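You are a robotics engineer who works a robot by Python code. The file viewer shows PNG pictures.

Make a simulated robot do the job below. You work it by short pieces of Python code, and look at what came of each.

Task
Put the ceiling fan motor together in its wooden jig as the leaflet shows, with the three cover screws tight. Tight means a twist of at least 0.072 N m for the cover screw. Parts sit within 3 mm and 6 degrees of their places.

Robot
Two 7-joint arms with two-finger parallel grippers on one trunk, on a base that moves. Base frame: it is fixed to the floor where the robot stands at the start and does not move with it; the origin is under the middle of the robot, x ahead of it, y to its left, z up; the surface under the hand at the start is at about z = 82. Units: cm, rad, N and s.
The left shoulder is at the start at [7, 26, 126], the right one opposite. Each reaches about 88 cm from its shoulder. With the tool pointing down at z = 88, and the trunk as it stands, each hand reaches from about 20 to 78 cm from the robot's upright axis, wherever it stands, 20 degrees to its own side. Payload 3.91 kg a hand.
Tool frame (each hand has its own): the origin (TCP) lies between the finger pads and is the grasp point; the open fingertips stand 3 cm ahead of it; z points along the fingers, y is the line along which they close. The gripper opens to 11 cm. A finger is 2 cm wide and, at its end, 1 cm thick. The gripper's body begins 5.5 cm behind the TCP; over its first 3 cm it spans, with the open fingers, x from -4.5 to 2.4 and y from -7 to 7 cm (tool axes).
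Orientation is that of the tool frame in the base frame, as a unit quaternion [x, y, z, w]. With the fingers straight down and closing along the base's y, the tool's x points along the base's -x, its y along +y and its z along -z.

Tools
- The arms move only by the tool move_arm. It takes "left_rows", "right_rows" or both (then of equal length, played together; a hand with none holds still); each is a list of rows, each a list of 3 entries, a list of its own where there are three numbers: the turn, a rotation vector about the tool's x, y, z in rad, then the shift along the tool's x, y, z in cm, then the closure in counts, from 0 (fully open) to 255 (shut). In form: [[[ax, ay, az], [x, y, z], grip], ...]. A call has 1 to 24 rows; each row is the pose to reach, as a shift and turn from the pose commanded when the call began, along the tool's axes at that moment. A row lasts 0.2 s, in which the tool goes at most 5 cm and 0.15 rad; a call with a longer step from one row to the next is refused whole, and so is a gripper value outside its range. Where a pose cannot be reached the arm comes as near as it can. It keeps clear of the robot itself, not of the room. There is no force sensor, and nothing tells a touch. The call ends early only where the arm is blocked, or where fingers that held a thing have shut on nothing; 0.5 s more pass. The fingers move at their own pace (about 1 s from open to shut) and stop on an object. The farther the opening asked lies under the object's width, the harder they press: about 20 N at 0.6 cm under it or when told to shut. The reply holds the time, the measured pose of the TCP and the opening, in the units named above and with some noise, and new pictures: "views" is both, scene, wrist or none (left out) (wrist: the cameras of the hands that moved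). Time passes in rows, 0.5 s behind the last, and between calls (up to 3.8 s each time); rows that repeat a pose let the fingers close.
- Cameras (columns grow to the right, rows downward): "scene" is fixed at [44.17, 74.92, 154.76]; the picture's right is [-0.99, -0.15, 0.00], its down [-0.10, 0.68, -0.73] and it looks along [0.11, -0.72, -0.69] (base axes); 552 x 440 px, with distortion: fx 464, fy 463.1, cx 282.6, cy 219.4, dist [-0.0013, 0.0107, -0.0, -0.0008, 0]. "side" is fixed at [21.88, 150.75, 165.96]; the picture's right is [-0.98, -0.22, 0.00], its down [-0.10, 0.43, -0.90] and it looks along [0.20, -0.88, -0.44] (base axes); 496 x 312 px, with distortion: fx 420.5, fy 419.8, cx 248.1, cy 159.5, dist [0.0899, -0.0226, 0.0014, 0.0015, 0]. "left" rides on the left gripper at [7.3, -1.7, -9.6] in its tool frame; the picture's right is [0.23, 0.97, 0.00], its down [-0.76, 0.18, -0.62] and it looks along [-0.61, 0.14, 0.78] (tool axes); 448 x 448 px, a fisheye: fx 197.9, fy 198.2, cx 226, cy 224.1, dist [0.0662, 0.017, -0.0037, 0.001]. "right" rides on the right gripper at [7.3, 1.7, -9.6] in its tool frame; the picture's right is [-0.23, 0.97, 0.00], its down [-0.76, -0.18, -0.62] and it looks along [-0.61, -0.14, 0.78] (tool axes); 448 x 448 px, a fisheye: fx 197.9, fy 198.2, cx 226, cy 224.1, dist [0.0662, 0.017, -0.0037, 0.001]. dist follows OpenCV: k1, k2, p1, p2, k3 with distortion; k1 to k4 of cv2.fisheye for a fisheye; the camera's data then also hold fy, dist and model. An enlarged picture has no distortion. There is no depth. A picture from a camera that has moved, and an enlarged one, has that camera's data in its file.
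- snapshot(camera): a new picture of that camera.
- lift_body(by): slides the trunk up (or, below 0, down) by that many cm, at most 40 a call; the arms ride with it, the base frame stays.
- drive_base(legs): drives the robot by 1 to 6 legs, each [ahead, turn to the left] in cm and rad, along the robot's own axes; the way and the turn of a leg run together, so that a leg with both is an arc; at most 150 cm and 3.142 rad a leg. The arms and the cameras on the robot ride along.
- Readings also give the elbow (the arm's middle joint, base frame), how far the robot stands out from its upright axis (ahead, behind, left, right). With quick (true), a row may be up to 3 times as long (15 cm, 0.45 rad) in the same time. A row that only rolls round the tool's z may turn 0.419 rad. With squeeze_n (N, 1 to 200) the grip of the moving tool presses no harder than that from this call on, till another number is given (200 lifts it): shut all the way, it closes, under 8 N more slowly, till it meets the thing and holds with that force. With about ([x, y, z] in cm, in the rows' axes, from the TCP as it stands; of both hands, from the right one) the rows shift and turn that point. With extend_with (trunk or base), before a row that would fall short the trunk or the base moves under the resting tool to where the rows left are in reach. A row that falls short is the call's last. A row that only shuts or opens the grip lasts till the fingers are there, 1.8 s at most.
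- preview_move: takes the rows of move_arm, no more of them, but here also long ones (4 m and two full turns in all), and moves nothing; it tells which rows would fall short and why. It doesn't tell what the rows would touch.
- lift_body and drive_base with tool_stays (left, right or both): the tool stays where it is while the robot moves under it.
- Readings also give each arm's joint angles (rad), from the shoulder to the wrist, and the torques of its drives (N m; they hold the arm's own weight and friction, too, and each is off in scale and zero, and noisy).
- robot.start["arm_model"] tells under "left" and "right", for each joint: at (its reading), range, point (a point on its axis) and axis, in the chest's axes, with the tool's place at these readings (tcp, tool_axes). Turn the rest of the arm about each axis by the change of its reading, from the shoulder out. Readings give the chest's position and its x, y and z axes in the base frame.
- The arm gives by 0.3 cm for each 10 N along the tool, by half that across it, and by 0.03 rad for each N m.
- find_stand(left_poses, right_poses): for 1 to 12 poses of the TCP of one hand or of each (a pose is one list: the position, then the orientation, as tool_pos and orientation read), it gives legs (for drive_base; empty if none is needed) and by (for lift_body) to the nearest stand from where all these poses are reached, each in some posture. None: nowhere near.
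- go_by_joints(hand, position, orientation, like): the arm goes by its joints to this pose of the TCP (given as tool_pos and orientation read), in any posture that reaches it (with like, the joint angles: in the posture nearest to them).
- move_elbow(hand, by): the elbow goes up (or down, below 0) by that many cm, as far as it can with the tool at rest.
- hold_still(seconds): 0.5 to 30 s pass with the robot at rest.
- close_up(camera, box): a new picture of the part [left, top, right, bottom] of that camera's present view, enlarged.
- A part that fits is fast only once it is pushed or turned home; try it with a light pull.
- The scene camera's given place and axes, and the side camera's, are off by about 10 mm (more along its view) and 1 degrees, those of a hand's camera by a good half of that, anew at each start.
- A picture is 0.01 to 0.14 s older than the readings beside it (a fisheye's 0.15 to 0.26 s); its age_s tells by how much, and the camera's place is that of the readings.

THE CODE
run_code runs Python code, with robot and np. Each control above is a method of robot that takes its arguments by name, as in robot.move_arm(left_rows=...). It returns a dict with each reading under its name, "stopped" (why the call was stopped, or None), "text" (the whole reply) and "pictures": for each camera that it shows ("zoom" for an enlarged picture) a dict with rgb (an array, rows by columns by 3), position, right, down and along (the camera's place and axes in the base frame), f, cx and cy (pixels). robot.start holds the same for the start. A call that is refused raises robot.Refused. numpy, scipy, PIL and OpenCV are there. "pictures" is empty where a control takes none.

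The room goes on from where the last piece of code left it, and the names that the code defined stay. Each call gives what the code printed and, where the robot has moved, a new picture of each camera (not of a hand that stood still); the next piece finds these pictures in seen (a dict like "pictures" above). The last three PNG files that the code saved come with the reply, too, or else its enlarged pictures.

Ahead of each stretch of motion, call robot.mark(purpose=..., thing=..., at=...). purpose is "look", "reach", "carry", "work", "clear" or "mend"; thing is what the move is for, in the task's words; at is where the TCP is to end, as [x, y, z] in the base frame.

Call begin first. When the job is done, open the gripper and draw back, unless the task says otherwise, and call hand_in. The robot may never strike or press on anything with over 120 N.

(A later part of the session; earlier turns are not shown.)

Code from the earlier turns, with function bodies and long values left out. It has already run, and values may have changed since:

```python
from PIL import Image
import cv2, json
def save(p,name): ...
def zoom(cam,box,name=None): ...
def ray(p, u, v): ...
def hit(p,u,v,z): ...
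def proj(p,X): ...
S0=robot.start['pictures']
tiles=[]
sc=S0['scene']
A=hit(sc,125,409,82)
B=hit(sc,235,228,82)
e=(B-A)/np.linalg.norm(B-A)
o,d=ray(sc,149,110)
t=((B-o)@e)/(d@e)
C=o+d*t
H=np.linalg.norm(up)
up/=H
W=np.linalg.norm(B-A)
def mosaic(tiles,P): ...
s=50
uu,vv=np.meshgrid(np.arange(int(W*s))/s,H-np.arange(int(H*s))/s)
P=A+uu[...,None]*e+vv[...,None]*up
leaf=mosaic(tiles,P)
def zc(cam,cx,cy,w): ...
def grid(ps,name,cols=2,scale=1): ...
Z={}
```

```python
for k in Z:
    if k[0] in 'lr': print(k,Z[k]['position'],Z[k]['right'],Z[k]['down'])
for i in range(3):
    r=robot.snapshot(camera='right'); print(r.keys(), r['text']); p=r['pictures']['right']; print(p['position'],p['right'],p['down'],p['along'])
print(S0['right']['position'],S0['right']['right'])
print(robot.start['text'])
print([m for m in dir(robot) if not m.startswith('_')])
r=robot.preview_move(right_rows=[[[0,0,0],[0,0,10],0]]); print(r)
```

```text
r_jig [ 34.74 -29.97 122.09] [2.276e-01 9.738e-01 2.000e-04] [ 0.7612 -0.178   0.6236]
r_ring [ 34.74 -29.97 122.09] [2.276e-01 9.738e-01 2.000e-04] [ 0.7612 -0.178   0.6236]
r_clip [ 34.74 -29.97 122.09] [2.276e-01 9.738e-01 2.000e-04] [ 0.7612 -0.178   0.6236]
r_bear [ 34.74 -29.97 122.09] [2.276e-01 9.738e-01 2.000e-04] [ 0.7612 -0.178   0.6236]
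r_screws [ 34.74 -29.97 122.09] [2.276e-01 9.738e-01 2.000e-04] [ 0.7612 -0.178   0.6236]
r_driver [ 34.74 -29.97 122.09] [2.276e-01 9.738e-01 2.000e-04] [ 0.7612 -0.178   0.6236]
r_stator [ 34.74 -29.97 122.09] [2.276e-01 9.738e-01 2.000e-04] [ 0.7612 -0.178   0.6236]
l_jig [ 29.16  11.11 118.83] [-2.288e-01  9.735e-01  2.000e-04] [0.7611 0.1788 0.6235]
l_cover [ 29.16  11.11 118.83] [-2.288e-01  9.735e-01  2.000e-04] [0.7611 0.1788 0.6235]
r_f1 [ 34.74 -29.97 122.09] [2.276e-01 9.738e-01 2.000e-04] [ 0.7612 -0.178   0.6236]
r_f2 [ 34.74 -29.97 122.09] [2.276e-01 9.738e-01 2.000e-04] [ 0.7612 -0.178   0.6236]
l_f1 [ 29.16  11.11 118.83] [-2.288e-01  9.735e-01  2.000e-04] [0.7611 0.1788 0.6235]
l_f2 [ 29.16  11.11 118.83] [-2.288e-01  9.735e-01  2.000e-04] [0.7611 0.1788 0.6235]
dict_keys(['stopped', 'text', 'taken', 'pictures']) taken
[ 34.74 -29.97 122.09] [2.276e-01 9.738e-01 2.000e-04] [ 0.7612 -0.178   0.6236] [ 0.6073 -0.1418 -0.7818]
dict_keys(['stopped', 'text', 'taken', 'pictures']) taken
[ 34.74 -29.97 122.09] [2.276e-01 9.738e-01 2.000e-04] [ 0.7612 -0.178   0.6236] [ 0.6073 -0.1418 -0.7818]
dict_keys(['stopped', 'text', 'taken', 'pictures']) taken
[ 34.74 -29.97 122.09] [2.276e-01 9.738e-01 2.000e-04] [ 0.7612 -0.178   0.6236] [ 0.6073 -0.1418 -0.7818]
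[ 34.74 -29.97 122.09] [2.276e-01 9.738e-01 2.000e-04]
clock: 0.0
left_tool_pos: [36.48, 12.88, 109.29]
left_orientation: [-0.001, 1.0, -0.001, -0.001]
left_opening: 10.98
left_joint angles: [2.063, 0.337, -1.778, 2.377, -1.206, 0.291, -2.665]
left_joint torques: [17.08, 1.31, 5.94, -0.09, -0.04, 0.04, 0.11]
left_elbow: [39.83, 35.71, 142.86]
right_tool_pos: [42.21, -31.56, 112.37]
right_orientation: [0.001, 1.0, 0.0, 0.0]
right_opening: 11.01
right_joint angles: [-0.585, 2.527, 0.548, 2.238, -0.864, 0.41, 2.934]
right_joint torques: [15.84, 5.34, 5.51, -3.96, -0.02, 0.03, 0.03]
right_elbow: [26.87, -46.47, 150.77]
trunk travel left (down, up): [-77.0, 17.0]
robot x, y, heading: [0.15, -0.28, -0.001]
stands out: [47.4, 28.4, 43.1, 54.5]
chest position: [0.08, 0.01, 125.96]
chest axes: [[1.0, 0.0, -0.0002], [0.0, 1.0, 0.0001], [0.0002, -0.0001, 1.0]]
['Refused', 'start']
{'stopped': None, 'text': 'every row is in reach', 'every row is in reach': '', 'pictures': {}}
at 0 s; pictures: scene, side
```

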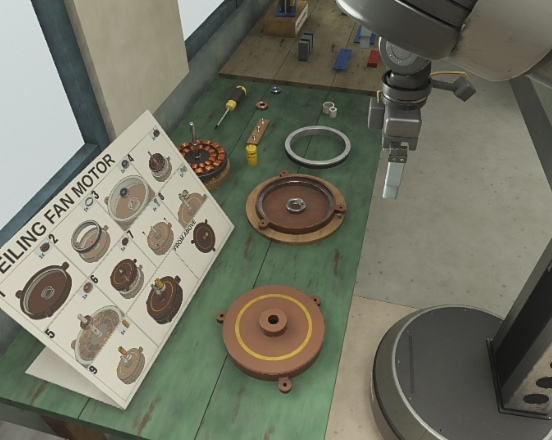

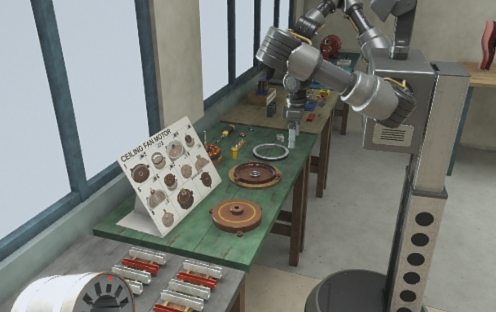

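```python
from scipy.spatial.transform import Rotation as Rot
from scipy.optimize import least_squares
np.set_printoptions(precision=3,suppress=True,linewidth=150)
def orth(M):
    u,s,vt=np.linalg.svd(M); return u@vt
def camT(p):
    T=np.eye(4); T[:3,:3]=orth(np.stack([p['right'],p['down'],p['along']],1)); T[:3,3]=p['position']; return T
def se3(x):
    T=np.eye(4); T[:3,:3]=Rot.from_rotvec(x[:3]).as_matrix(); T[:3,3]=x[3:6]; return T
def withT(p,T):
    q=dict(p); q['position']=T[:3,3]; q['right']=T[:3,0]; q['down']=T[:3,1]; q['along']=T[:3,2]; return q
def tr(T,X): return np.asarray(X,float)@T[:3,:3].T+T[:3,3]
inv=np.linalg.inv
R0=np.diag([-1.,1,-1])
def mkT(R,p):
    T=np.eye(4); T[:3,:3]=R; T[:3,3]=p; return T
# nominal camera in tool frame
NOM={}
for h,sg in (('left',-1),('right',1)):
    Rt=orth(np.array(robot.start['arm_model'][h]['tool_axes']).T)
    NOM[h]=mkT(Rt.T@camT(S0[h])[:3,:3],[7.3,1.7*sg,-9.6]); print(NOM[h])
CN={'s':'scene','d':'side','r':'right','l':'left'}
obs={
'e0':[('s_jig',500,219),('r_jig',254,124),('l_jig',254,127),('d_jig',387.5,170),('l_f1',319,23.5)],
'e1':[('s_jig',215.5,44),('r_jig',59,350),('d_jig',220.5,84.5),('r_f2',188.5,109.5)],
'e2':[('s_jig',110,297),('r_jig',276,327),('l_jig',369,379),('d_jig',136.5,191.5)],
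'seat':[('s_jig',275,203.5),('r_jig',179,274),('d_jig',248,162)],
'blue':[('s_driver',432,123),('r_bear',106,221),('d_ring',207.5,36),('r_f1',397.5,189)],
'red':[('s_driver',350,218),('r_bear',364,226),('d_ring',156,72),('s_screws',319,34)],
'sc0':[('s_screws',269,226),('r_screws',332,235)],
'sc1':[('s_screws',296.5,175),('r_screws',217,245)],
'sc2':[('s_screws',322.5,127),('r_screws',103.5,255)],
'cliptube':[('s_ring',358,62),('r_clip',275,199),('d_ring',393,91)],
'clipcup':[('s_ring',333.5,38.5),('r_clip',202,266),('d_ring',379.5,79)],
'cap':[('s_screws',251.5,297),('r_f2',85,274),('d_ring',103.5,157)],
'hub':[('s_cover',281,164.5),('l_cover',218,283),('d_cover',240.5,105),('l_f2',44,178)],
'c0':[('s_cover',435,92),('l_cover',110,107)],
'c1':[('s_cover',323.5,405),('l_f2',208,122.5),('d_cover',258,259)],
'c2':[('s_cover',89.5,150),('d_cover',89,120)],
'shafttop':[('s_stator',192,27),('d_stator',141,73.5)],
'collar':[('s_stator',227,226),('r_f2',157.5,394)],
}
fing={'right':[('r_f1',341,57.5,[1,-5.5,3]),('r_f1',383.5,134,[-1,-5.5,3]),('r_f2',62,93.5,[1,5.5,3]),('r_f2',60,181,[-1,5.5,3])],
'left':[('l_f1',359,91,[1,-5.5,3]),('l_f1',359.5,192,[-1,-5.5,3]),('l_f2',123.5,66,[1,5.5,3]),('l_f2',75.5,147,[-1,5.5,3])]}
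def triang(rays):
    A=np.zeros((3,3)); b=np.zeros(3)
    for o,d in rays:
        M=np.eye(3)-np.outer(d,d); A+=M; b+=M@o
    X=np.linalg.solve(A,b); return X,[np.linalg.norm(np.cross(X-o,d)) for o,d in rays]
names=list(obs)
X0=[]
for n in names:
    X,e=triang([ray(Z[k],u,v) for k,u,v in obs[n]]); X0.append(X); print(n,X,np.round(e,2))
for h in fing:
    for k,u,v,X in fing[h]: print(k,proj(withT(Z[k],NOM[h]),X)[0]-[u,v])
cams=['scene','side','right','left']
def res(x):
    D={c:se3(x[6*i:6*i+6]) for i,c in enumerate(cams)}; r=[]
    for j,n in enumerate(names):
        X=x[24+3*j:27+3*j]
        for k,u,v in obs[n]: r+=list((proj(withT(Z[k],camT(Z[k])@D[CN[k[0]]]),X)[0]-[u,v])/0.7)
    for h in fing:
        for k,u,v,X in fing[h]: r+=list((proj(withT(Z[k],NOM[h]@D[h]),X)[0]-[u,v])/3)
    for i,c in enumerate(cams):
        s=1 if i<2 else .55
        r+=list(x[6*i:6*i+3]/(0.012*s))+list(x[6*i+3:6*i+6]/(np.array([.7,.7,1.2])*s))
    g=lambda n:x[24+3*names.index(n):27+3*names.index(n)]
    r+=[(g(a)[2]-g(b)[2])/0.02 for a,b in [('e0','e1'),('e0','e2'),('c0','c1'),('c0','c2'),('sc0','sc2')]]
    return np.array(r)
sol=least_squares(res,np.r_[np.zeros(24),np.ravel(X0)]); x=sol.x
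print(np.sqrt(np.mean(sol.fun**2))); print(x[:24].reshape(4,6))
PT={n:x[24+3*j:27+3*j] for j,n in enumerate(names)}
for n in PT: print(n,PT[n])
D={c:se3(x[6*i:6*i+6]) for i,c in enumerate(cams)}
print(sol.fun[-45:])
```

```text
[[ 0.228 -0.762 -0.607  7.3  ]
 [ 0.974  0.178  0.142 -1.7  ]
 [-0.001 -0.623  0.782 -9.6  ]
 [ 0.     0.     0.     1.   ]]
[[-0.227 -0.761 -0.607  7.3  ]
 [ 0.974 -0.178 -0.142  1.7  ]
 [ 0.    -0.623  0.782 -9.6  ]
 [ 0.     0.     0.     1.   ]]
e0 [43.22  -0.809 85.76 ] [1.7  0.98 0.76 0.61 0.78]
e1 [ 57.232 -11.564  86.29 ] [1.1  0.23 1.22 0.14]
e2 [59.106  5.94  85.729] [1.25 0.58 1.09 0.56]
seat [53.304 -2.707 84.73 ] [0.92 0.44 1.04]
blue [ 65.408 -51.396  85.591] [2.16 0.31 1.56 0.34]
red [ 67.988 -42.774  85.888] [1.34 0.79 1.97 1.33]
sc0 [ 66.917 -26.651  86.797] [0.58 0.58]
sc1 [ 66.381 -30.373  87.017] [0.64 0.64]
sc2 [ 65.866 -34.054  87.212] [0.7 0.7]
cliptube [ 47.796 -40.955  86.585] [1.83 0.46 1.81]
clipcup [ 49.183 -43.292  86.501] [1.82 0.36 1.74]
cap [ 66.041 -17.416  88.486] [1.25 0.25 1.12]
hub [52.397 30.573 87.711] [0.9  0.37 0.57 0.35]
c0 [45.643 22.701 85.218] [0.49 0.49]
c1 [49.118 39.947 84.147] [0.71 0.53 0.58]
c2 [63.299 26.283 81.99 ] [0.09 0.09]
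shafttop [ 81.918 -22.304  92.221] [0.37 0.37]
collar [ 77.882 -12.247  89.314] [0.54 0.54]
r_f1 [-27.678 -29.409]
r_f1 [-24.453 -22.524]
r_f2 [-20.157 -35.072]
r_f2 [-19.159 -27.767]
l_f1 [-9.214  5.236]
l_f1 [-8.666  3.731]
l_f2 [-48.073  -7.495]
l_f2 [-43.571  -9.114]
0.634729865444663
[[-0.025 -0.012  0.008  0.554 -0.194  1.714]
 [-0.001 -0.005 -0.009  0.388  0.261 -0.743]
 [ 0.003 -0.005 -0.004 -0.364 -0.479 -0.207]
 [-0.003 -0.012 -0.005 -0.329 -0.21   0.935]]
e0 [43.608 -0.948 84.532]
e1 [ 57.615 -11.129  84.534]
e2 [59.481  6.092 84.526]
seat [53.576 -1.991 83.268]
blue [ 66.711 -53.15   82.627]
red [ 69.055 -43.542  82.783]
sc0 [ 68.086 -26.678  83.499]
sc1 [ 67.644 -30.657  83.514]
sc2 [ 67.225 -34.633  83.496]
cliptube [ 48.458 -41.953  83.837]
clipcup [ 49.873 -44.505  83.588]
cap [ 66.634 -17.075  86.737]
hub [53.098 30.337 86.308]
c0 [46.62  22.711 82.712]
c1 [49.682 39.83  82.717]
c2 [62.978 28.59  82.71 ]
shafttop [ 78.738 -11.849  95.91 ]
collar [ 78.699 -11.69   86.989]
[ 0.095 -0.426  0.21   0.848 -0.113 -0.901 -0.292  0.293 -0.051 -0.413  0.076  1.386  0.252 -1.048 -0.51  -0.012 -2.051 -0.976  0.698  0.792 -0.277
  1.428 -0.11  -0.412 -0.71   0.554  0.373 -0.619  0.425 -0.688 -0.597 -0.945 -1.244 -0.313 -0.452 -1.801 -0.799 -0.855 -0.546  1.416 -0.094  0.308
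 -0.26   0.076  0.116]
at 0 s; pictures: none, as the robot has not moved
```

```python
from scipy.ndimage import map_coordinates, gaussian_filter
def cal(p,c): return withT(p,camT(p)@D[c])
def ZC(k): return cal(Z[k],CN[k[0]])
def circ(c,r,n=120,R=None):
    a=np.linspace(0,2*np.pi,n,endpoint=False); P=np.stack([r*np.cos(a),r*np.sin(a),0*a],1)
    if R is not None: P=P@R.T
    return P+np.array(c,float)
def overlay(p,curves,scale=2,dots=True,col=None):
    im=cv2.resize(p['rgb'],None,fx=scale,fy=scale,interpolation=cv2.INTER_CUBIC)
    cols=[(255,0,0),(0,255,255),(255,255,0),(255,0,255),(0,255,0),(80,120,255),(255,255,255)]
    for i,Pc in enumerate(curves):
        uv=(proj(p,Pc)+.5)*scale-.5
        uv=uv[np.all(np.abs(uv)<5000,1)]
        c=col or cols[i%7]
        if dots:
            for u,v in uv: cv2.circle(im,(int(round(u*16)),int(round(v*16))),12,c,-1,cv2.LINE_AA,4)
        else: cv2.polylines(im,[np.round(uv*16).astype(np.int32)],False,c,1,cv2.LINE_AA,4)
    return im
def smooth(p):
    if '_s' not in p: p['_s']=gaussian_filter(np.sqrt(p['rgb'].astype(float))*12,(0.8,0.8,0))
    return p['_s']
def edges(p,uv,nrm,k):
    im=smooth(p); t=np.arange(-k-1,k+1.01,0.25)
    Q=uv[:,None,:]+t[None,:,None]*nrm[:,None,:]
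    v=np.stack([map_coordinates(im[...,c],[Q[...,1],Q[...,0]],order=1,mode='nearest') for c in range(3)],-1)
    g=np.linalg.norm(v[:,4:]-v[:,:-4],axis=-1); tt=t[2:-2]
    gw=g*np.exp(-0.5*(tt/(k*1.0))**2)
    i=gw.argmax(1)
    for _ in range(4):
        ar=np.arange(len(i)); l=np.maximum(i-1,0); r_=np.minimum(i+1,len(tt)-1)
        i=np.where(g[ar,l]>g[ar,i],l,np.where(g[ar,r_]>g[ar,i],r_,i))
    s=g[np.arange(len(i)),i]
    h,w,_=im.shape
    ok=(i>0)&(i<len(tt)-1)&(uv[:,0]>3)&(uv[:,0]<w-4)&(uv[:,1]>3)&(uv[:,1]<h-4)&(s>4)
    return uv+tt[i][:,None]*nrm,ok,s
def fitc(model,x0,pics,ks=(6,4,2.5,1.5),prior=None,verbose=True,camfn=None):
    # model(x)-> list of (points, centre, side) ; side: 0 all, 1 near half, -1 far half, or a function(P,pic)->mask
    x=np.array(x0,float)
    getp=lambda x,j: pics[j] if camfn is None else camfn(x,j)
    for k in ks:
        data=[]; M=model(x)
        for j in range(len(pics)):
            smooth(pics[j]); p=getp(x,j)
            for i,(Pc,c,side) in enumerate(M):
                uv=proj(p,Pc); tg=np.gradient(uv,axis=0); tg/=np.linalg.norm(tg,axis=1)[:,None]+1e-12
                nrm=np.stack([tg[:,1],-tg[:,0]],1); e,ok,s=edges(p,uv,nrm,k)
                ok&=((Pc-p['position'])@p['along'])>0.5
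                if callable(side): ok&=side(Pc,p)
                elif side:
                    w=(p['position']-c)[:2]; w=w/np.linalg.norm(w); q=(Pc-c)[:,:2]; q=q/np.linalg.norm(q,axis=1)[:,None]
                    ok&=(q@w)*side>0.25
                if ok.any(): data.append((j,i,ok,e[ok],nrm[ok]))
        def rs(x):
            M=model(x); pp=[getp(x,j) for j in range(len(pics))]
            r=[((proj(pp[j],M[i][0][ok])-e)*n).sum(1) for j,i,ok,e,n in data]
            r.append((x-x0)*0.01)
            if prior: r.append(np.array(prior(x)))
            return np.concatenate(r)
        so=least_squares(rs,x,loss='cauchy' if prior is None else 'soft_l1',f_scale=max(k/4,0.4)); x=so.x
    if verbose: print('n',len(so.fun),'med',np.round(np.median(np.abs(so.fun)),2),x)
    return x
def rev(spec,n=120):
    # x=[cx,cy, params...]; spec: list of (r index, z index, side)
    return lambda x:[(circ([x[0],x[1],x[zi]],x[ri],n),np.array([x[0],x[1],x[zi]]),s) for ri,zi,s in spec]
E=np.array([PT[k] for k in('e0','e1','e2')]); print(E.mean(0),np.linalg.norm(E-E.mean(0),axis=1),np.degrees(np.arctan2(*(E-E.mean(0))[:,1::-1].T)))
Cc=np.array([PT[k] for k in('c0','c1','c2')]); print(Cc.mean(0),np.linalg.norm(Cc-Cc.mean(0),axis=1),np.degrees(np.arctan2(*(Cc-Cc.mean(0))[:,1::-1].T)))
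p=ZC('s_jig')
for nm,a,b,z in [('rimo',(76,190),(474,190),84.53),('rimi',(86,190),(464,190),84.53),('ledge',(104,205),(446,205),83.5),('seat',(226,204),(324,204),83.27)]:
    a=hit(p,*a,z);b=hit(p,*b,z); print(nm,(a+b)/2,np.linalg.norm(a-b)/2)
p=ZC('s_ring')
for nm,a,b,z in [('o',(94,260),(455,262),83.9),('i',(120,260),(429,262),83.9)]:
    a=hit(p,*a,z);b=hit(p,*b,z); print(nm,(a+b)/2,np.linalg.norm(a-b)/2); c=(a+b)/2
m=rev([(2,4,0),(3,4,0),(3,5,-1),(2,5,1)])
xr=fitc(m,[c[0],c[1],8.2,7.0,83.9,81.7],[ZC('s_ring'),ZC('r_ring'),ZC('d_ring')],ks=(8,6,4,2.5,1.5))
grid([overlay(ZC(k),[q[0] for q in m(xr)]) for k in('s_ring','r_ring')],'a.png')
```

```text
[53.568 -1.995 84.531] [10.015  9.99  10.018] [174.    -66.104  53.827]
[53.093 30.377 82.713] [10.033 10.05  10.045] [-130.179  109.846  -10.249]
rimo [53.524 -1.466 84.53 ] 8.743206416999039
rimi [53.523 -1.466 84.53 ] 8.303846706357085
ledge [53.533 -1.607 83.5  ] 7.5735181784346475
seat [53.563 -1.92  83.27 ] 2.1782696181154853
o [ 50.935 -24.129  83.9  ] 8.333414084083275
i [ 50.931 -24.13   83.9  ] 7.132756218260446
n 994 med 0.26 [ 51.027 -24.755   8.357   7.149  83.83   81.836]
at 0 s; pictures: none, as the robot has not moved
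```

View /workdir/runs/start0/a.png

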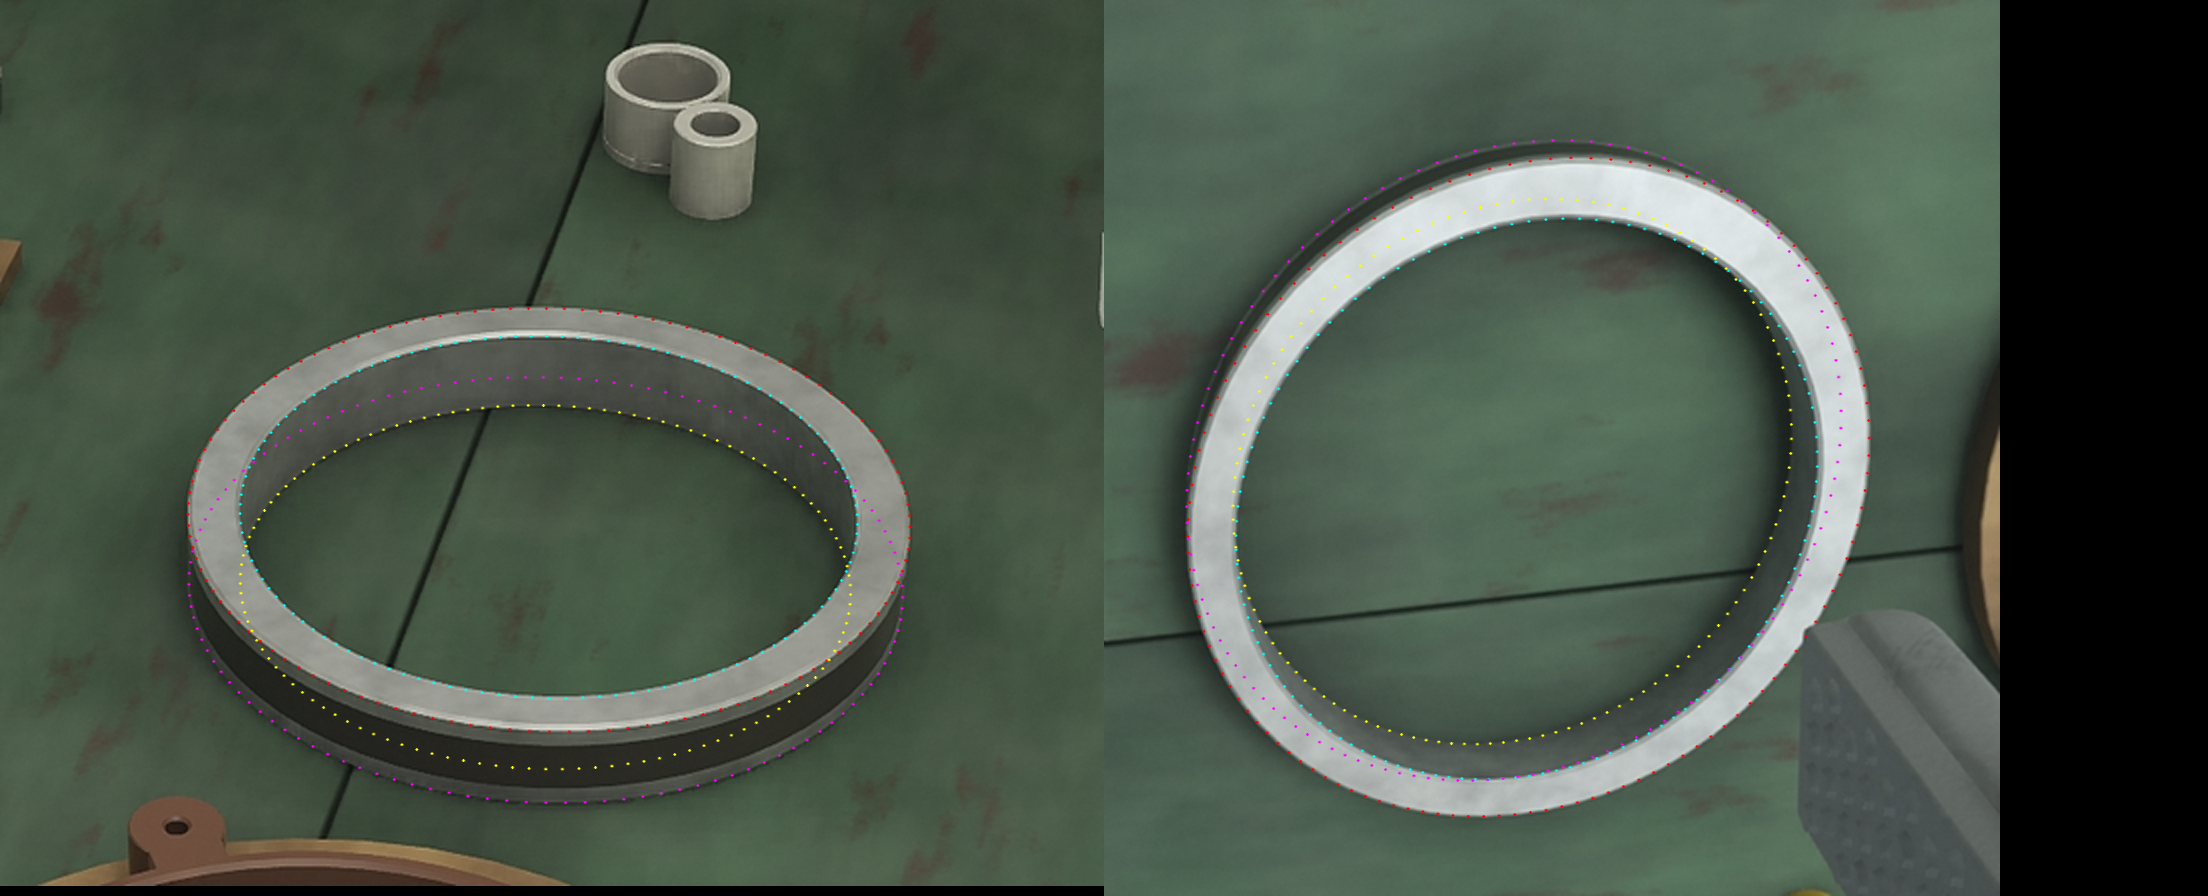

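```python
Z['s_seat']=zc('scene',296,205,60)
Z['s_jigR']=zc('scene',328,205,60)
Z['s_jigL']=zc('scene',270,215,60)
Z['s_jigT']=zc('scene',290,180,60)
grid([Z[k] for k in('s_seat','s_jigR','s_jigL','s_jigT')],'b.png',scale=1.7)
mj=rev([(2,4,0),(3,4,0),(5,6,-1),(7,8,0),(9,10,0),(9,11,1)])
xj=fitc(mj,[53.57,-2.0,8.8,8.42,84.53,7.65,83.4,2.18,83.27,11.3,82.9,81.7],[ZC('s_jig'),ZC('r_jig'),ZC('d_jig'),ZC('l_jig')],ks=(4,2.5,1.5))
mc=rev([(2,4,0),(3,4,0),(5,6,0),(7,8,0),(9,10,1),(9,11,-1)])
xc=fitc(mc,[53.1,30.36,6.0,6.6,84.6,2.3,86.3,0.95,86.3,8.8,81.75,84.5],[ZC('s_cover'),ZC('l_cover'),ZC('d_cover')],ks=(6,4,2.5,1.5))
grid([overlay(ZC(k),[q[0] for q in mj(xj)]) for k in('s_jig','r_jig')]+[overlay(ZC(k),[q[0] for q in mc(xc)]) for k in('s_cover','l_cover')],'a.png')
```

```text
n 2107 med 0.43 [53.588 -2.034  8.792  8.389 84.465  7.649 83.414  2.199 83.211 11.19  82.902 81.763]
n 1648 med 0.25 [53.114 30.339  6.006  6.616 84.571  2.355 86.252  0.944 86.324  8.803 81.765 84.427]
at 0 s; pictures: b.png
```

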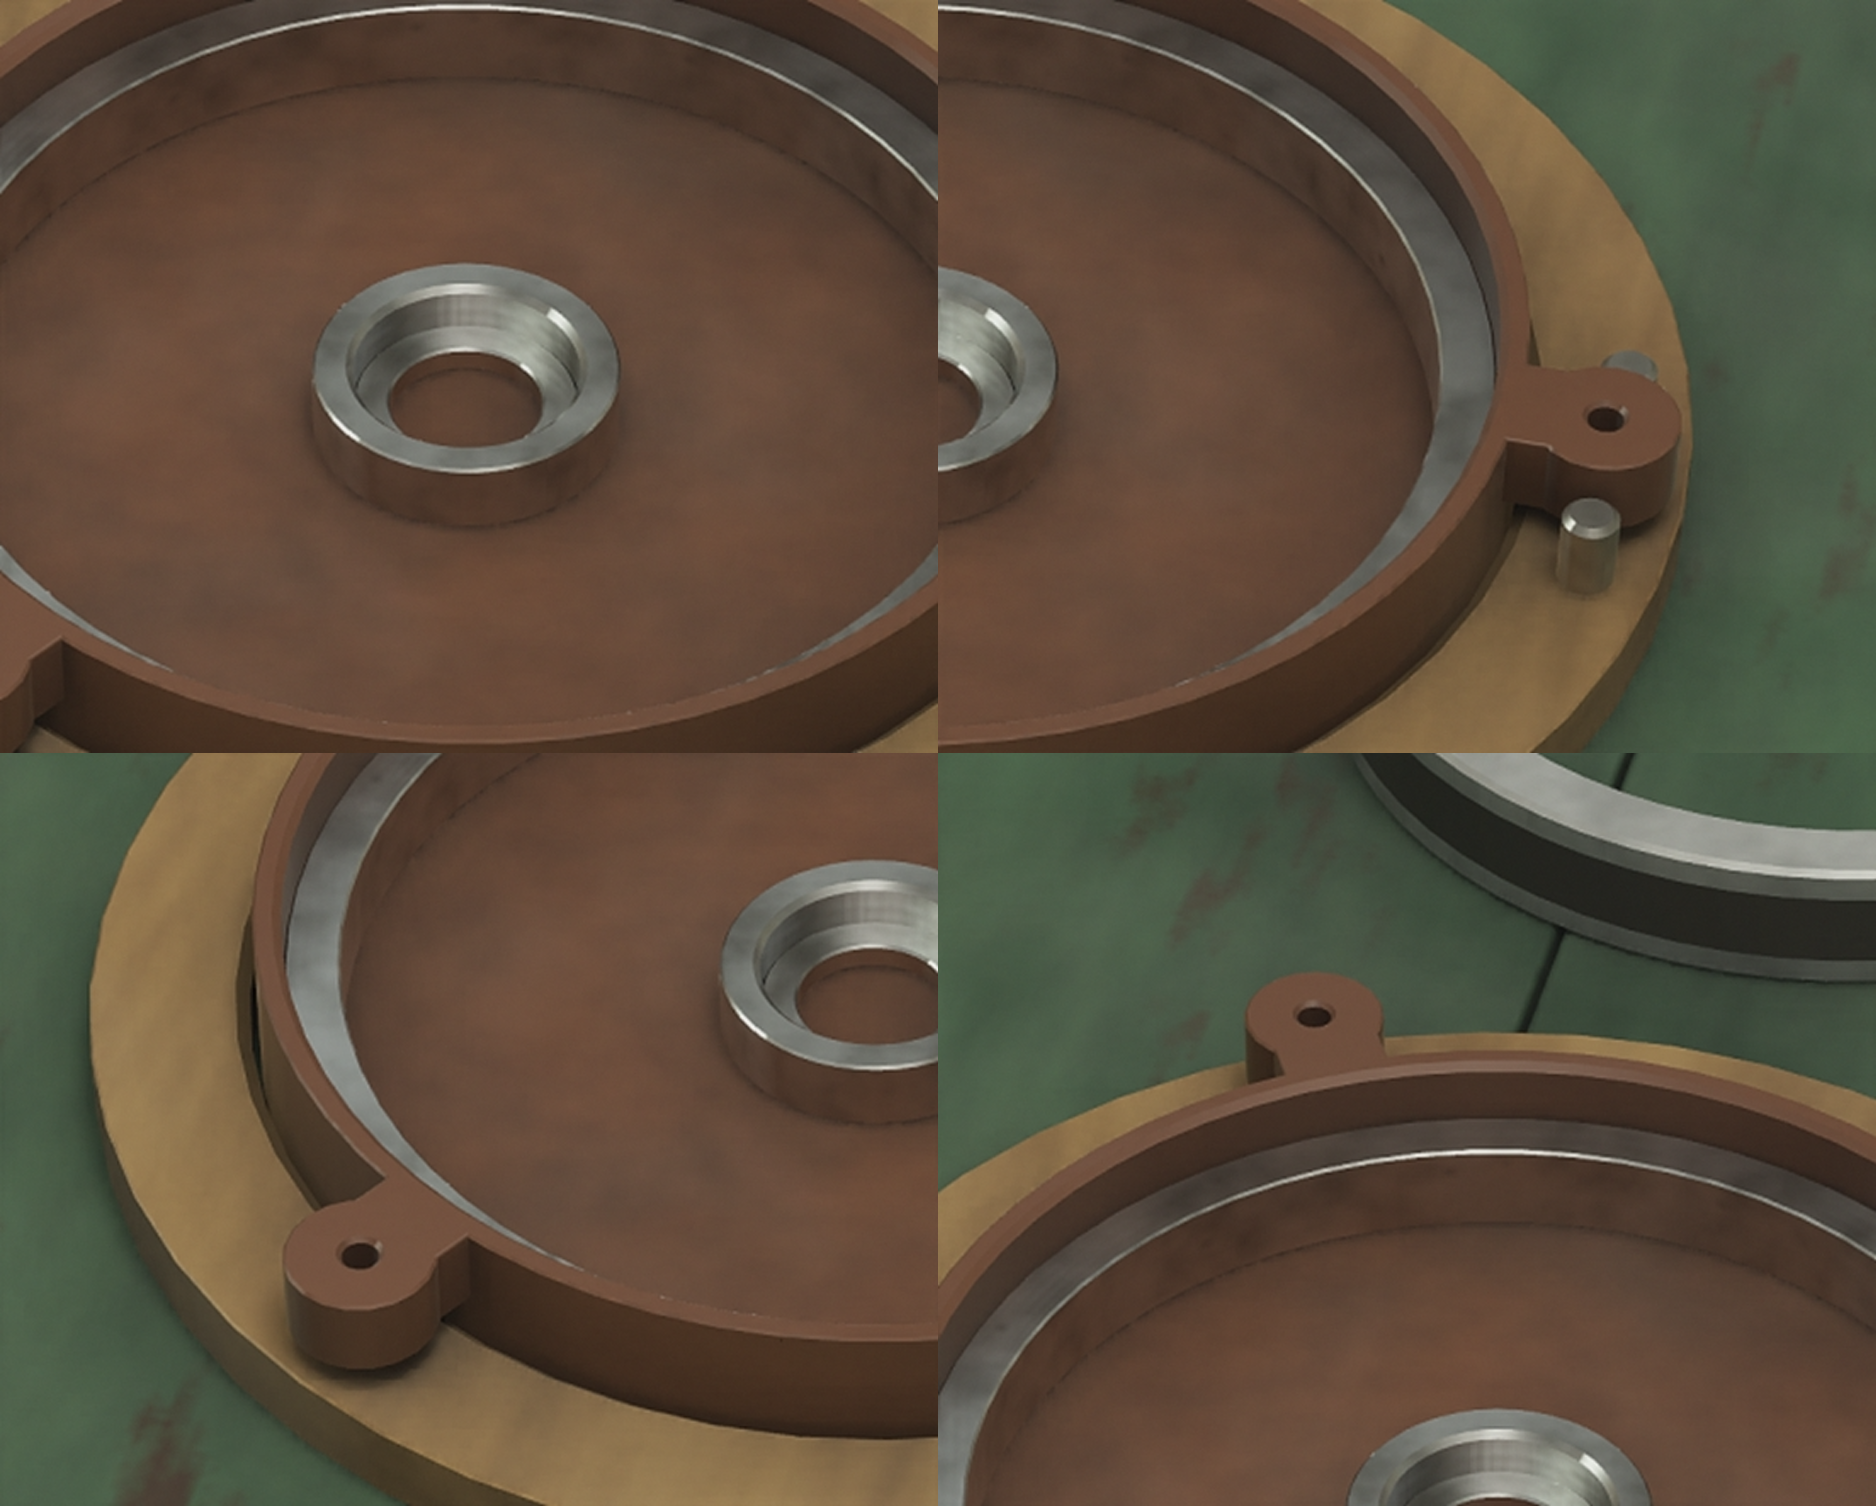

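```python
NIMG=[0]
def show(ps,cols=2,scale=1):
    NIMG[0]+=1; n='v%03d.png'%NIMG[0]; grid(ps,n,cols=min(cols,len(ps)),scale=scale); print(n)
T0={}
T0['scene']=[zc('scene',cx,cy,92) for cy in range(105,430,62) for cx in (190,270,345) ]
T0['right']=[zc('right',cx,cy,84) for cy in (120,190,260) for cx in (85,155,225,295,365)]
T0['left']=[zc('left',cx,cy,84) for cy in (150,230) for cx in (85,155,225,295,350)]
ZT=81.72
GX0,GY0,GS=34.,-66.,20.
gx,gy=np.meshgrid(GX0+np.arange(int(66*GS))/GS,GY0+np.arange(int(124*GS))/GS,indexing='ij')
def mosaic2(tiles,P):
    h,w,_=P.shape
    out=np.zeros((h,w,3),np.float32); wt=np.zeros((h,w),np.float32)
    for p in tiles:
        uv=proj(p,P.reshape(-1,3)).reshape(h,w,2).astype(np.float32)
        hh,ww,_=p['rgb'].shape
        m=np.clip(np.minimum(np.minimum(uv[...,0]-1,ww-2-uv[...,0]),np.minimum(uv[...,1]-1,hh-2-uv[...,1])),0,30)*(((P-p['position'])@p['along'])>0.1)
        if not m.any(): continue
        im=cv2.remap(p['rgb'],np.clip(uv[...,0],-5,2000),np.clip(uv[...,1],-5,2000),cv2.INTER_LINEAR)
        out+=im*m[...,None]; wt+=m
    return (out/np.maximum(wt,1e-6)[...,None]).clip(0,255).astype(np.uint8)
PG=np.stack([gx,gy,0*gx+ZT],-1)
OR={c:mosaic2([cal(p,c) for p in T0[c]],PG) for c in T0}
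show([OR['scene'],OR['right'],OR['left']],cols=1,scale=0.5)
p=withT(S0['right'],NOM['right']@D['right'])
for uv in [(88,336),(98,297),(372,257),(398,300),(72,350),(72,400),(415,315),(432,365)]:
    o,d=ray(p,*uv); print(uv,o+d*(2.3-o[0])/d[0])
```

```text
Traceback (most recent call last):
  File "code10", line 6, in <module>
    T0['scene']=[zc('scene',cx,cy,92) for cy in range(105,430,62) for cx in (190,270,345) ]
                 ~~^^^^^^^^^^^^^^^^^^
  File "code4", line 4, in zc
    return zoom(cam,[cx-w/2,cy-hh/2,cx+w/2,cy+hh/2])
  File "code2", line 3, in zoom
    r=robot.close_up(camera=cam,box=box); p=r['pictures']['zoom']
Refused: 451.6666666666667 is not a number from 0 to 440
at 0 s; pictures: 070_zoom.png, 071_zoom.png, 072_zoom.png
```

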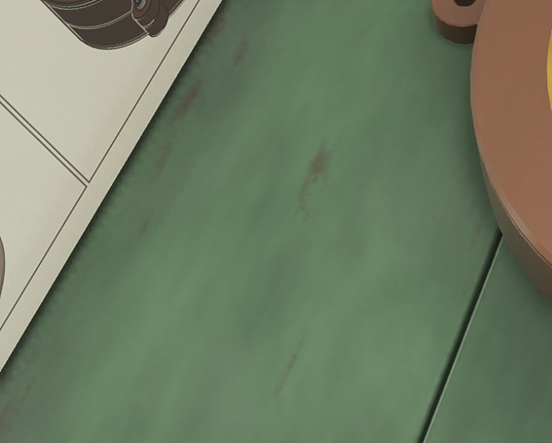

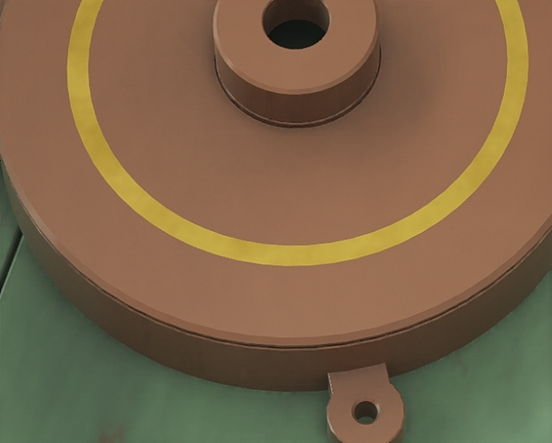

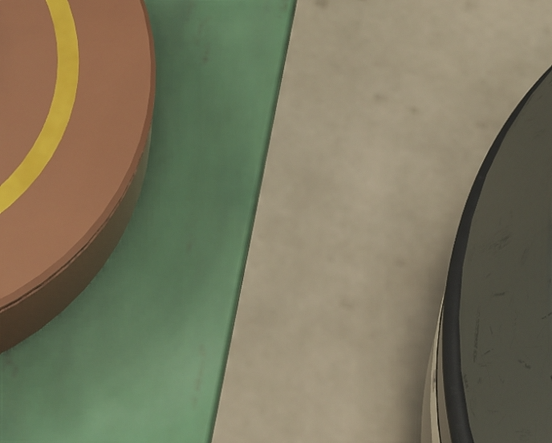

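```python
SZ={'scene':(552,440),'side':(496,312),'left':(448,448),'right':(448,448)}
def zc(cam,cx,cy,w):
    W_,H_=SZ[cam]; w=min(w,W_-1); hh=H_/W_*w
    cx=float(np.clip(cx,w/2+.01,W_-w/2-.01)); cy=float(np.clip(cy,hh/2+.01,H_-hh/2-.01))
    p=zoom(cam,[float(v) for v in (cx-w/2,cy-hh/2,cx+w/2,cy+hh/2)]); p['cam']=cam; return p
T0['scene']=[zc('scene',cx,cy,92) for cy in range(105,430,62) for cx in (190,270,345) ]
T0['right']=[zc('right',cx,cy,84) for cy in (120,190,260) for cx in (85,155,225,295,365)]
T0['left']=[zc('left',cx,cy,84) for cy in (150,225) for cx in (85,155,225,295,350)]
ZT=81.72
GX0,GY0,GS=34.,-66.,20.
gx,gy=np.meshgrid(GX0+np.arange(int(66*GS))/GS,GY0+np.arange(int(124*GS))/GS,indexing='ij')
def mosaic2(tiles,P):
    h,w,_=P.shape
    out=np.zeros((h,w,3),np.float32); wt=np.zeros((h,w),np.float32)
    for p in tiles:
        uv=proj(p,P.reshape(-1,3)).reshape(h,w,2).astype(np.float32)
        hh,ww,_=p['rgb'].shape
        m=np.clip(np.minimum(np.minimum(uv[...,0]-1,ww-2-uv[...,0]),np.minimum(uv[...,1]-1,hh-2-uv[...,1])),0,30)*(((P-p['position'])@p['along'])>0.1)
        if not m.any(): continue
        im=cv2.remap(p['rgb'],np.clip(uv[...,0],-5,2000),np.clip(uv[...,1],-5,2000),cv2.INTER_LINEAR)
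        out+=im*m[...,None]; wt+=m
    return (out/np.maximum(wt,1e-6)[...,None]).clip(0,255).astype(np.uint8)
PG=np.stack([gx,gy,0*gx+ZT],-1)
OR={c:mosaic2([cal(p,c) for p in T0[c]],PG) for c in T0}
show([OR['scene'],OR['right'],OR['left']],cols=1,scale=0.5)
p=withT(S0['right'],NOM['right']@D['right'])
for uv in [(88,336),(98,297),(372,257),(398,300),(72,350),(72,400),(415,315),(432,365)]:
    o,d=ray(p,*uv); print(uv,o+d*(2.3-o[0])/d[0])
```

```text
v001.png
(88, 336) [ 2.3   -5.18  -7.509]
(98, 297) [ 2.3   -5.559 -5.718]
(372, 257) [ 2.3    5.366 -5.551]
(398, 300) [ 2.3    5.378 -7.323]
(72, 350) [ 2.3   -5.766 -8.155]
(72, 400) [ 2.3   -4.87  -9.832]
(415, 315) [ 2.3    5.652 -7.928]
(432, 365) [ 2.3    5.42  -9.353]
at 0 s; pictures: v001.png
```

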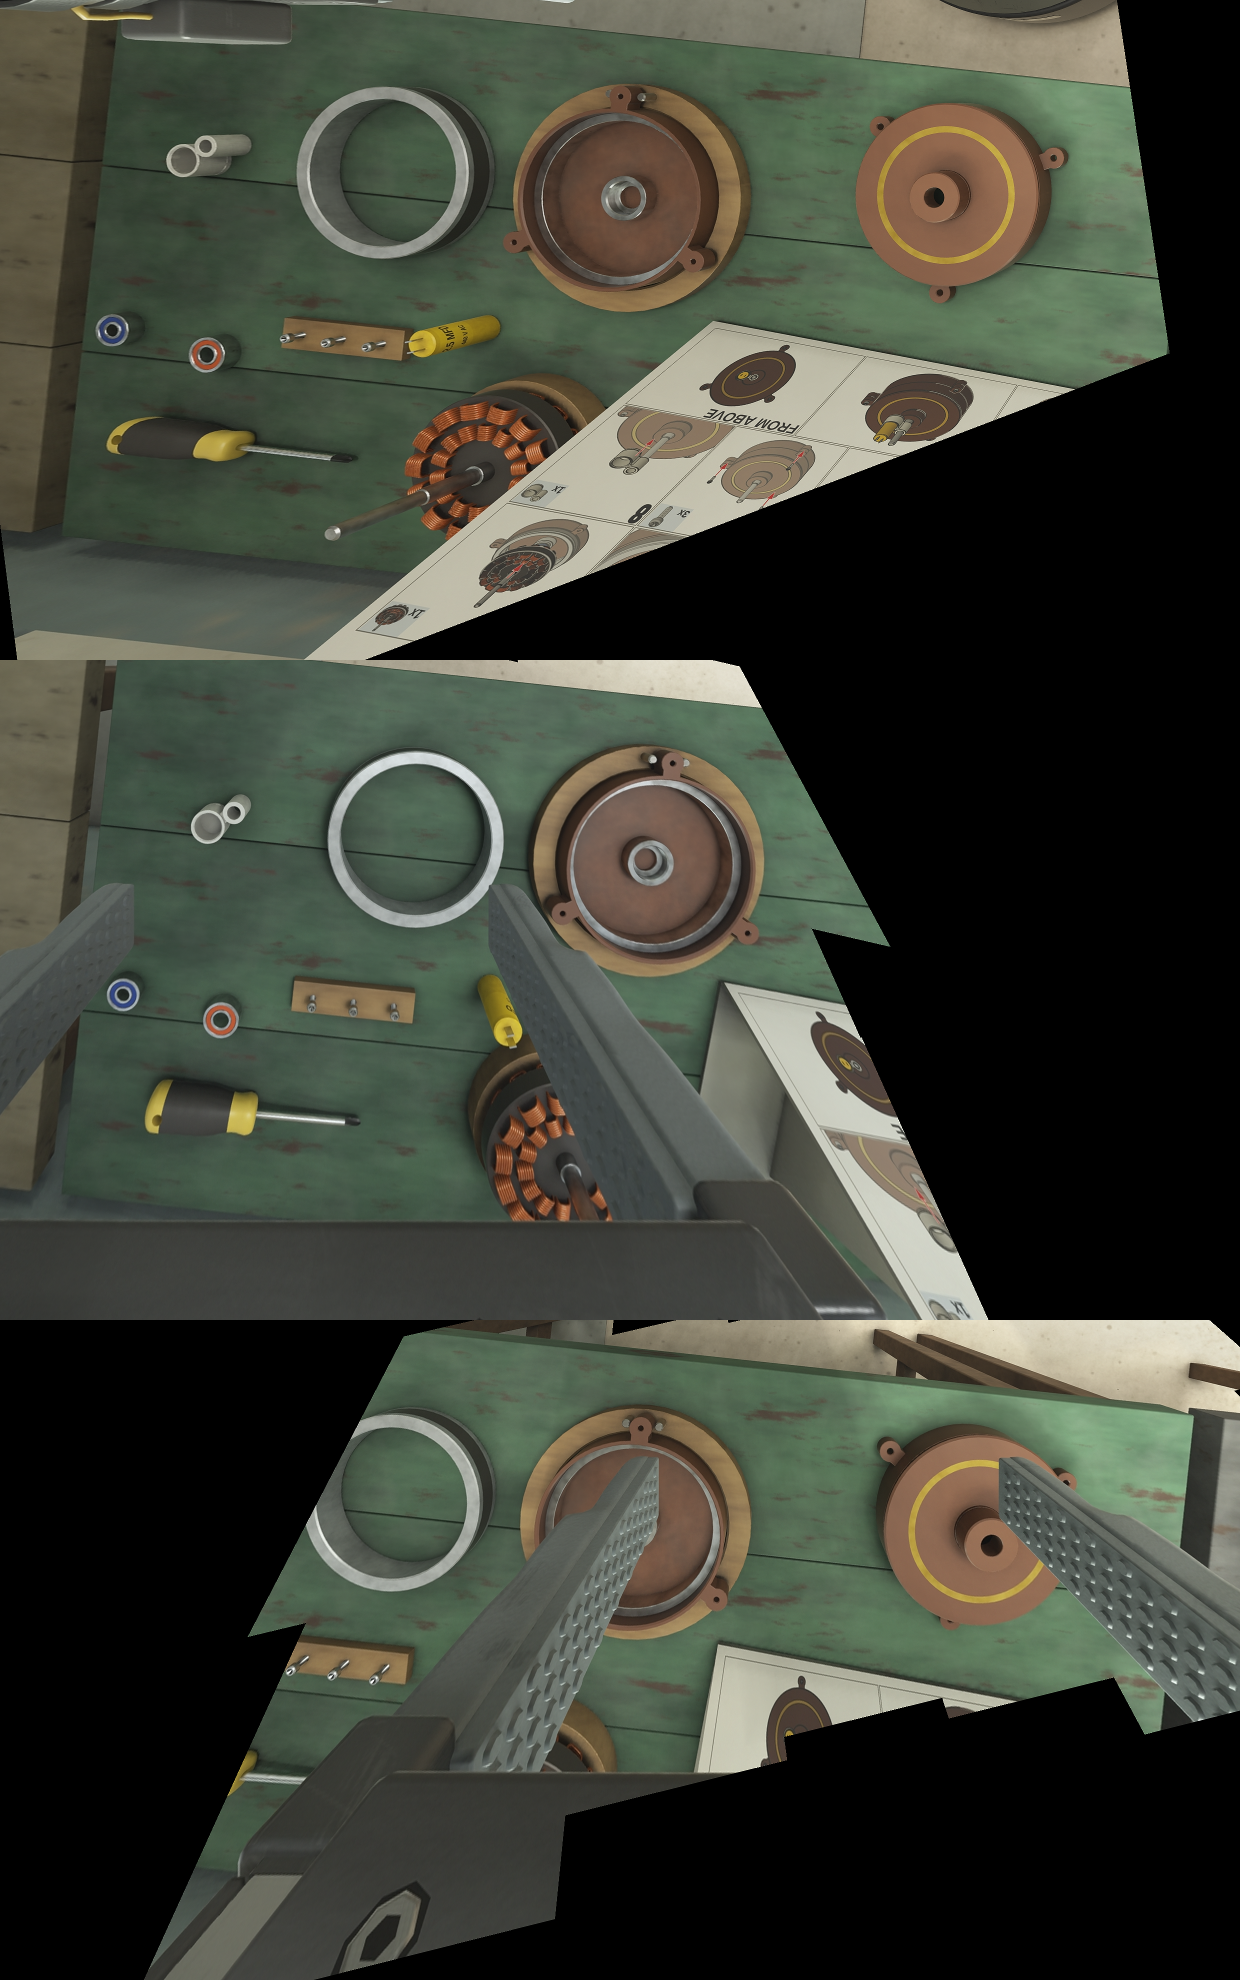

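```python
def feat(im):
    f=np.log(im.astype(np.float32)+4)
    fs=cv2.GaussianBlur(f,(0,0),1.5)
    g=((fs[...,1]-fs[...,0])>0.13)&((fs[...,1]-fs[...,2])>0.085)
    m=cv2.morphologyEx(g.astype(np.uint8),cv2.MORPH_OPEN,np.ones((5,5),np.uint8))
    m=cv2.morphologyEx(m,cv2.MORPH_CLOSE,cv2.getStructuringElement(cv2.MORPH_ELLIPSE,(21,21)))
    m=cv2.erode(m,np.ones((7,7),np.uint8)).astype(np.float32)
    c=np.stack([2*(f[...,0]-f[...,1]),f[...,1]],-1)
    lo=cv2.GaussianBlur(c*m[...,None],(0,0),8)/np.maximum(cv2.GaussianBlur(m,(0,0),8),1e-3)[...,None]
    c=np.clip(cv2.GaussianBlur(c,(0,0),1.3)-lo,-.12,.2)*m[...,None]
    return np.ascontiguousarray(c,np.float32),m
def match(FA,FB,srch=10,hw=36,step=36,thr=0.75):
    (a,ma),(b,mb)=FA,FB; out=[]
    H_,W_=ma.shape
    for i in range(hw+srch,H_-hw-srch,step):
        for j in range(hw+srch,W_-hw-srch,step):
            if ma[i-hw:i+hw,j-hw:j+hw].mean()<.97 or mb[i-hw:i+hw,j-hw:j+hw].mean()<.97: continue
            R_=cv2.matchTemplate(b[i-hw-srch:i+hw+srch,j-hw-srch:j+hw+srch],a[i-hw:i+hw,j-hw:j+hw],cv2.TM_CCOEFF_NORMED)
            u,v=np.unravel_index(R_.argmax(),R_.shape)
            if R_[u,v]<thr or min(u,v)<1 or max(u,v)>2*srch-1: continue
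            q=R_[u-1:u+2,v-1:v+2]; gr=np.array([q[2,1]-q[0,1],q[1,2]-q[1,0]])/2
            hxy=(q[2,2]+q[0,0]-q[0,2]-q[2,0])/4
            Hs=-np.array([[q[2,1]+q[0,1]-2*q[1,1],hxy],[hxy,q[1,2]+q[1,0]-2*q[1,1]]])
            ev=np.linalg.eigvalsh(Hs)
            if ev[0]<0.012: continue
            d=np.linalg.solve(Hs,gr)
            if np.abs(d).max()>1: continue
            out.append([i,j,i+u-srch+d[0],j+v-srch+d[1]])
    return np.array(out).reshape(-1,4)
def g2w(ij): return np.stack([GX0+ij[:,0]/GS,GY0+ij[:,1]/GS,0*ij[:,0]+ZT],1)
FE={c:feat(OR[c]) for c in OR}
C0={c:camT(S0[c]) for c in cams}
pairs=[]
for a,b in (('scene','right'),('scene','left'),('right','left')):
    mm=match(FE[a],FE[b]); dd=(mm[:,2:]-mm[:,:2])/GS; print(a,b,len(mm),np.median(dd,0),dd.std(0))
    pairs.append((a,b,tr(inv(C0[a]@D[a]),g2w(mm[:,:2])),tr(inv(C0[b]@D[b]),g2w(mm[:,2:]))))
def onplane(T,dc,z):
    d=dc@T[:3,:3].T; return T[:3,3]+d*((z-T[2,3])/d[:,2])[:,None]
def res2(x):
    r=[res(x[:-1])]; Dd={c:se3(x[6*i:6*i+6]) for i,c in enumerate(cams)}
    for a,b,da,db in pairs: r.append(((onplane(C0[a]@Dd[a],da,x[-1])-onplane(C0[b]@Dd[b],db,x[-1]))[:,:2]/[0.015,0.04]).ravel())
    return np.concatenate(r)
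s2=least_squares(res2,np.r_[sol.x,ZT],loss='soft_l1',f_scale=1.5); x=s2.x
print(np.median(np.abs(s2.fun)),x[-1]); print(x[:24].reshape(4,6))
PT={n:x[24+3*j:27+3*j] for j,n in enumerate(names)}
for n in PT: print(n,PT[n])
D={c:se3(x[6*i:6*i+6]) for i,c in enumerate(cams)}; ZT=x[-1]
def Rd(yaw=0,lean=0,side=0):
    # tool down, yaw (deg) about base z; lean about tool y, side about tool x
    return Rot.from_euler('z',yaw,degrees=True).as_matrix()@R0@Rot.from_euler('y',lean,degrees=True).as_matrix()@Rot.from_euler('x',side,degrees=True).as_matrix()
def pose7(p,R): return [float(v) for v in list(p)+list(Rot.from_matrix(R).as_quat())]
print(robot.find_stand(right_poses=[pose7(p,Rd(0)) for p in ([78.7,-11.7,96],[78.7,-11.7,104],[66.7,-53,85],[78,-45,85],[53.6,-2,86],[59.5,6,88])],left_poses=[pose7(p,Rd(0)) for p in ([51,-17,86],[53,30,88],[57.6,-11,104])])['text'])
```

```text
scene right 82 [-0.034  0.025] [0.032 0.08 ]
scene left 97 [0.011 0.026] [0.035 0.028]
right left 34 [0.031 0.003] [0.041 0.051]
0.2460185793982994 81.82563598572632
[[-0.022 -0.011  0.006  0.58  -0.019  2.061]
 [ 0.    -0.006 -0.01   0.588  0.442 -0.156]
 [ 0.    -0.003 -0.004 -0.385 -0.54  -0.142]
 [-0.001 -0.013 -0.008 -0.309 -0.166  0.881]]
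e0 [43.612 -1.017 84.585]
e1 [ 57.597 -11.161  84.589]
e2 [59.42   6.056 84.579]
seat [53.543 -2.049 83.319]
blue [ 66.707 -53.032  82.767]
red [ 69.037 -43.46   82.9  ]
sc0 [ 68.056 -26.648  83.593]
sc1 [ 67.622 -30.619  83.61 ]
sc2 [ 67.211 -34.587  83.592]
cliptube [ 48.488 -41.883  83.983]
clipcup [ 49.901 -44.423  83.733]
cap [ 66.592 -17.063  86.793]
hub [52.983 30.27  86.373]
c0 [46.544 22.64  82.786]
c1 [49.564 39.704 82.79 ]
c2 [62.827 28.53  82.784]
shafttop [ 78.583 -11.636  96.002]
collar [ 78.595 -11.655  87.013]
legs: [[0.0, -0.785], [21.21, 0.0], [0.0, 1.047]]
by: 0.0
at 0 s; pictures: scene, side
```

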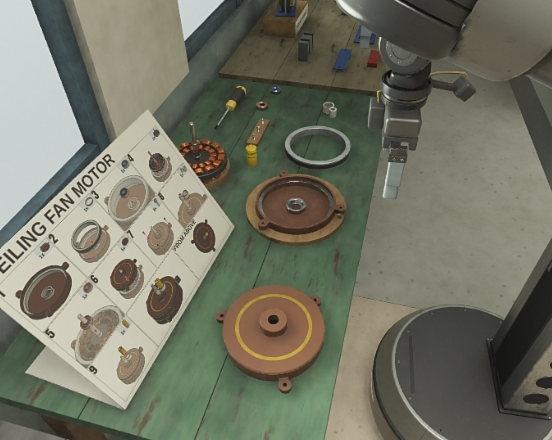

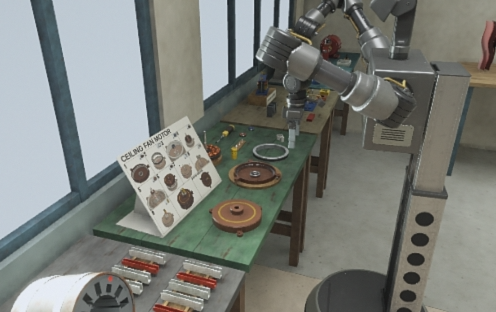

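```python
AM=robot.start['arm_model']
def fk(h,q,full=False):
    m=AM[h]; T=np.eye(4); pts=[];axs=[]
    for i in range(7):
        a=np.array(m['axis'][i]);a=a/np.linalg.norm(a); p=np.array(m['point'][i])
        pts.append(T[:3,:3]@p+T[:3,3]); axs.append(T[:3,:3]@a)
        R_=cv2.Rodrigues(a*(q[i]-m['at'][i]))[0]; T=T@mkT(R_,p-R_@p)
    Tt=T@mkT(orth(np.array(m['tool_axes']).T),m['tcp'])
    return (Tt,np.array(pts),np.array(axs)) if full else Tt
def rv(R): return Rot.from_matrix(R).as_rotvec()
def jac(h,q):
    T,pts,axs=fk(h,q,True); return T,np.vstack([np.cross(axs,T[:3,3]-pts).T,axs.T])
def ik(h,Tt,q0,chest,it=150,mid=0.02):
    Tt=Tt.copy(); Tt[:3,3]-=chest; q=np.array(q0,float); rg=np.array(AM[h]['range'])
    for k in range(it):
        T,J=jac(h,q); J=J.copy(); J[:3]/=30
        e=np.r_[(Tt[:3,3]-T[:3,3])/30,rv(Tt[:3,:3]@T[:3,:3].T)]
        Jp=J.T@inv(J@J.T+1e-3*np.eye(6)); dq=Jp@e
        u=(q-rg.mean(1))/(np.ptp(rg,axis=1)/2)
        if k<it-20: dq+=(np.eye(7)-Jp@J)@(-mid*u**5*5)
        dq*=min(1,0.15/np.abs(dq).max()); q=np.clip(q+dq,rg[:,0],rg[:,1])
    return q,np.linalg.norm(e)
Q0={h:np.array(AM[h]['at']) for h in AM}
print('base front',hit(cal(S0['scene'],'scene'),372,395,22),hit(cal(S0['right'],'right'),280,64,10),hit(cal(S0['right'],'right'),280,52,28))
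ch=np.array([13,0,126.])
for h,nm,p in [('right','ring',[51,-32.5,86]),('right','ringjig',[53.5,-10,87.6]),('right','jig',[53.5,-2,87]),('right','blue',[66.7,-53,85]),('right','stator',[78.6,-11.7,96]),('right','driver',[78,-44,85]),('left','ring',[51,-17,86]),('left','ringjig',[53.5,6,87.6]),('left','cover',[53,30,88]),('left','jig',[53.5,-2,90]),('left','drv',[57.6,-11,103])]:
    q=Q0[h].copy(); q[6]=0
    q,e=ik(h,mkT(Rd(160),p),q,ch); T,pts,axs=fk(h,q,True)
    c=160+np.degrees(q[6])*(1 if h=='right' else -1)
    print(h,nm,q,round(e,3),'yaw range %.0f..%.0f'%(c-172,c+172),'elbow',pts[3]+ch)
```

```text
base front [29.042  9.992 22.   ] [27.877 -1.783 10.   ] [23.905 -5.545 28.   ]
right ring [-1.152  2.566  0.327  2.179 -0.486 -0.277  0.077] 0.217 yaw range -8..336 elbow [ 50.66  -45.775 136.46 ]
right ringjig [-1.152  2.566  0.899  2.18  -0.886 -0.243  0.654] 0.822 yaw range 25..369 elbow [ 50.963 -44.572 137.697]
right jig [-1.152  2.566  0.987  2.163 -0.927 -0.254  0.821] 1.103 yaw range 35..379 elbow [ 50.953 -44.437 137.935]
right blue [-1.152  2.528  0.07   1.354 -0.235  0.42  -0.332] 0.371 yaw range -31..313 elbow [ 49.608 -47.62  135.82 ]
right stator [-1.152  2.566  0.917  1.338 -0.954  0.36   0.025] 0.944 yaw range -11..333 elbow [ 50.963 -44.542 137.746]
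right driver [-1.152  2.566  0.276  1.077 -0.366  0.585 -0.255] 0.713 yaw range -27..317 elbow [ 50.603 -45.902 136.383]
left ring [ 1.334 -0.401 -1.81   1.15  -1.368 -0.139 -0.28 ] 0.171 yaw range 4..348 elbow [ 52.522   8.474 117.415]
left ringjig [ 1.549  0.095 -2.008  1.916 -1.161 -0.165 -0.129] 0.0 yaw range -5..339 elbow [ 57.873  26.831 123.869]
left cover [ 1.511  0.802 -1.968  2.137 -1.214 -0.267 -0.625] 0.0 yaw range 24..368 elbow [ 48.211  51.242 123.113]
left jig [ 1.605 -0.109 -1.976  1.767 -1.163 -0.044 -0.06 ] 0.0 yaw range -9..335 elbow [ 57.302  19.09  126.074]
left drv [ 1.92  -0.311 -1.922  1.466 -1.143  0.377 -0.12 ] 0.0 yaw range -5..339 elbow [ 53.353  11.67  137.016]
at 0 s; pictures: none, as the robot has not moved
```

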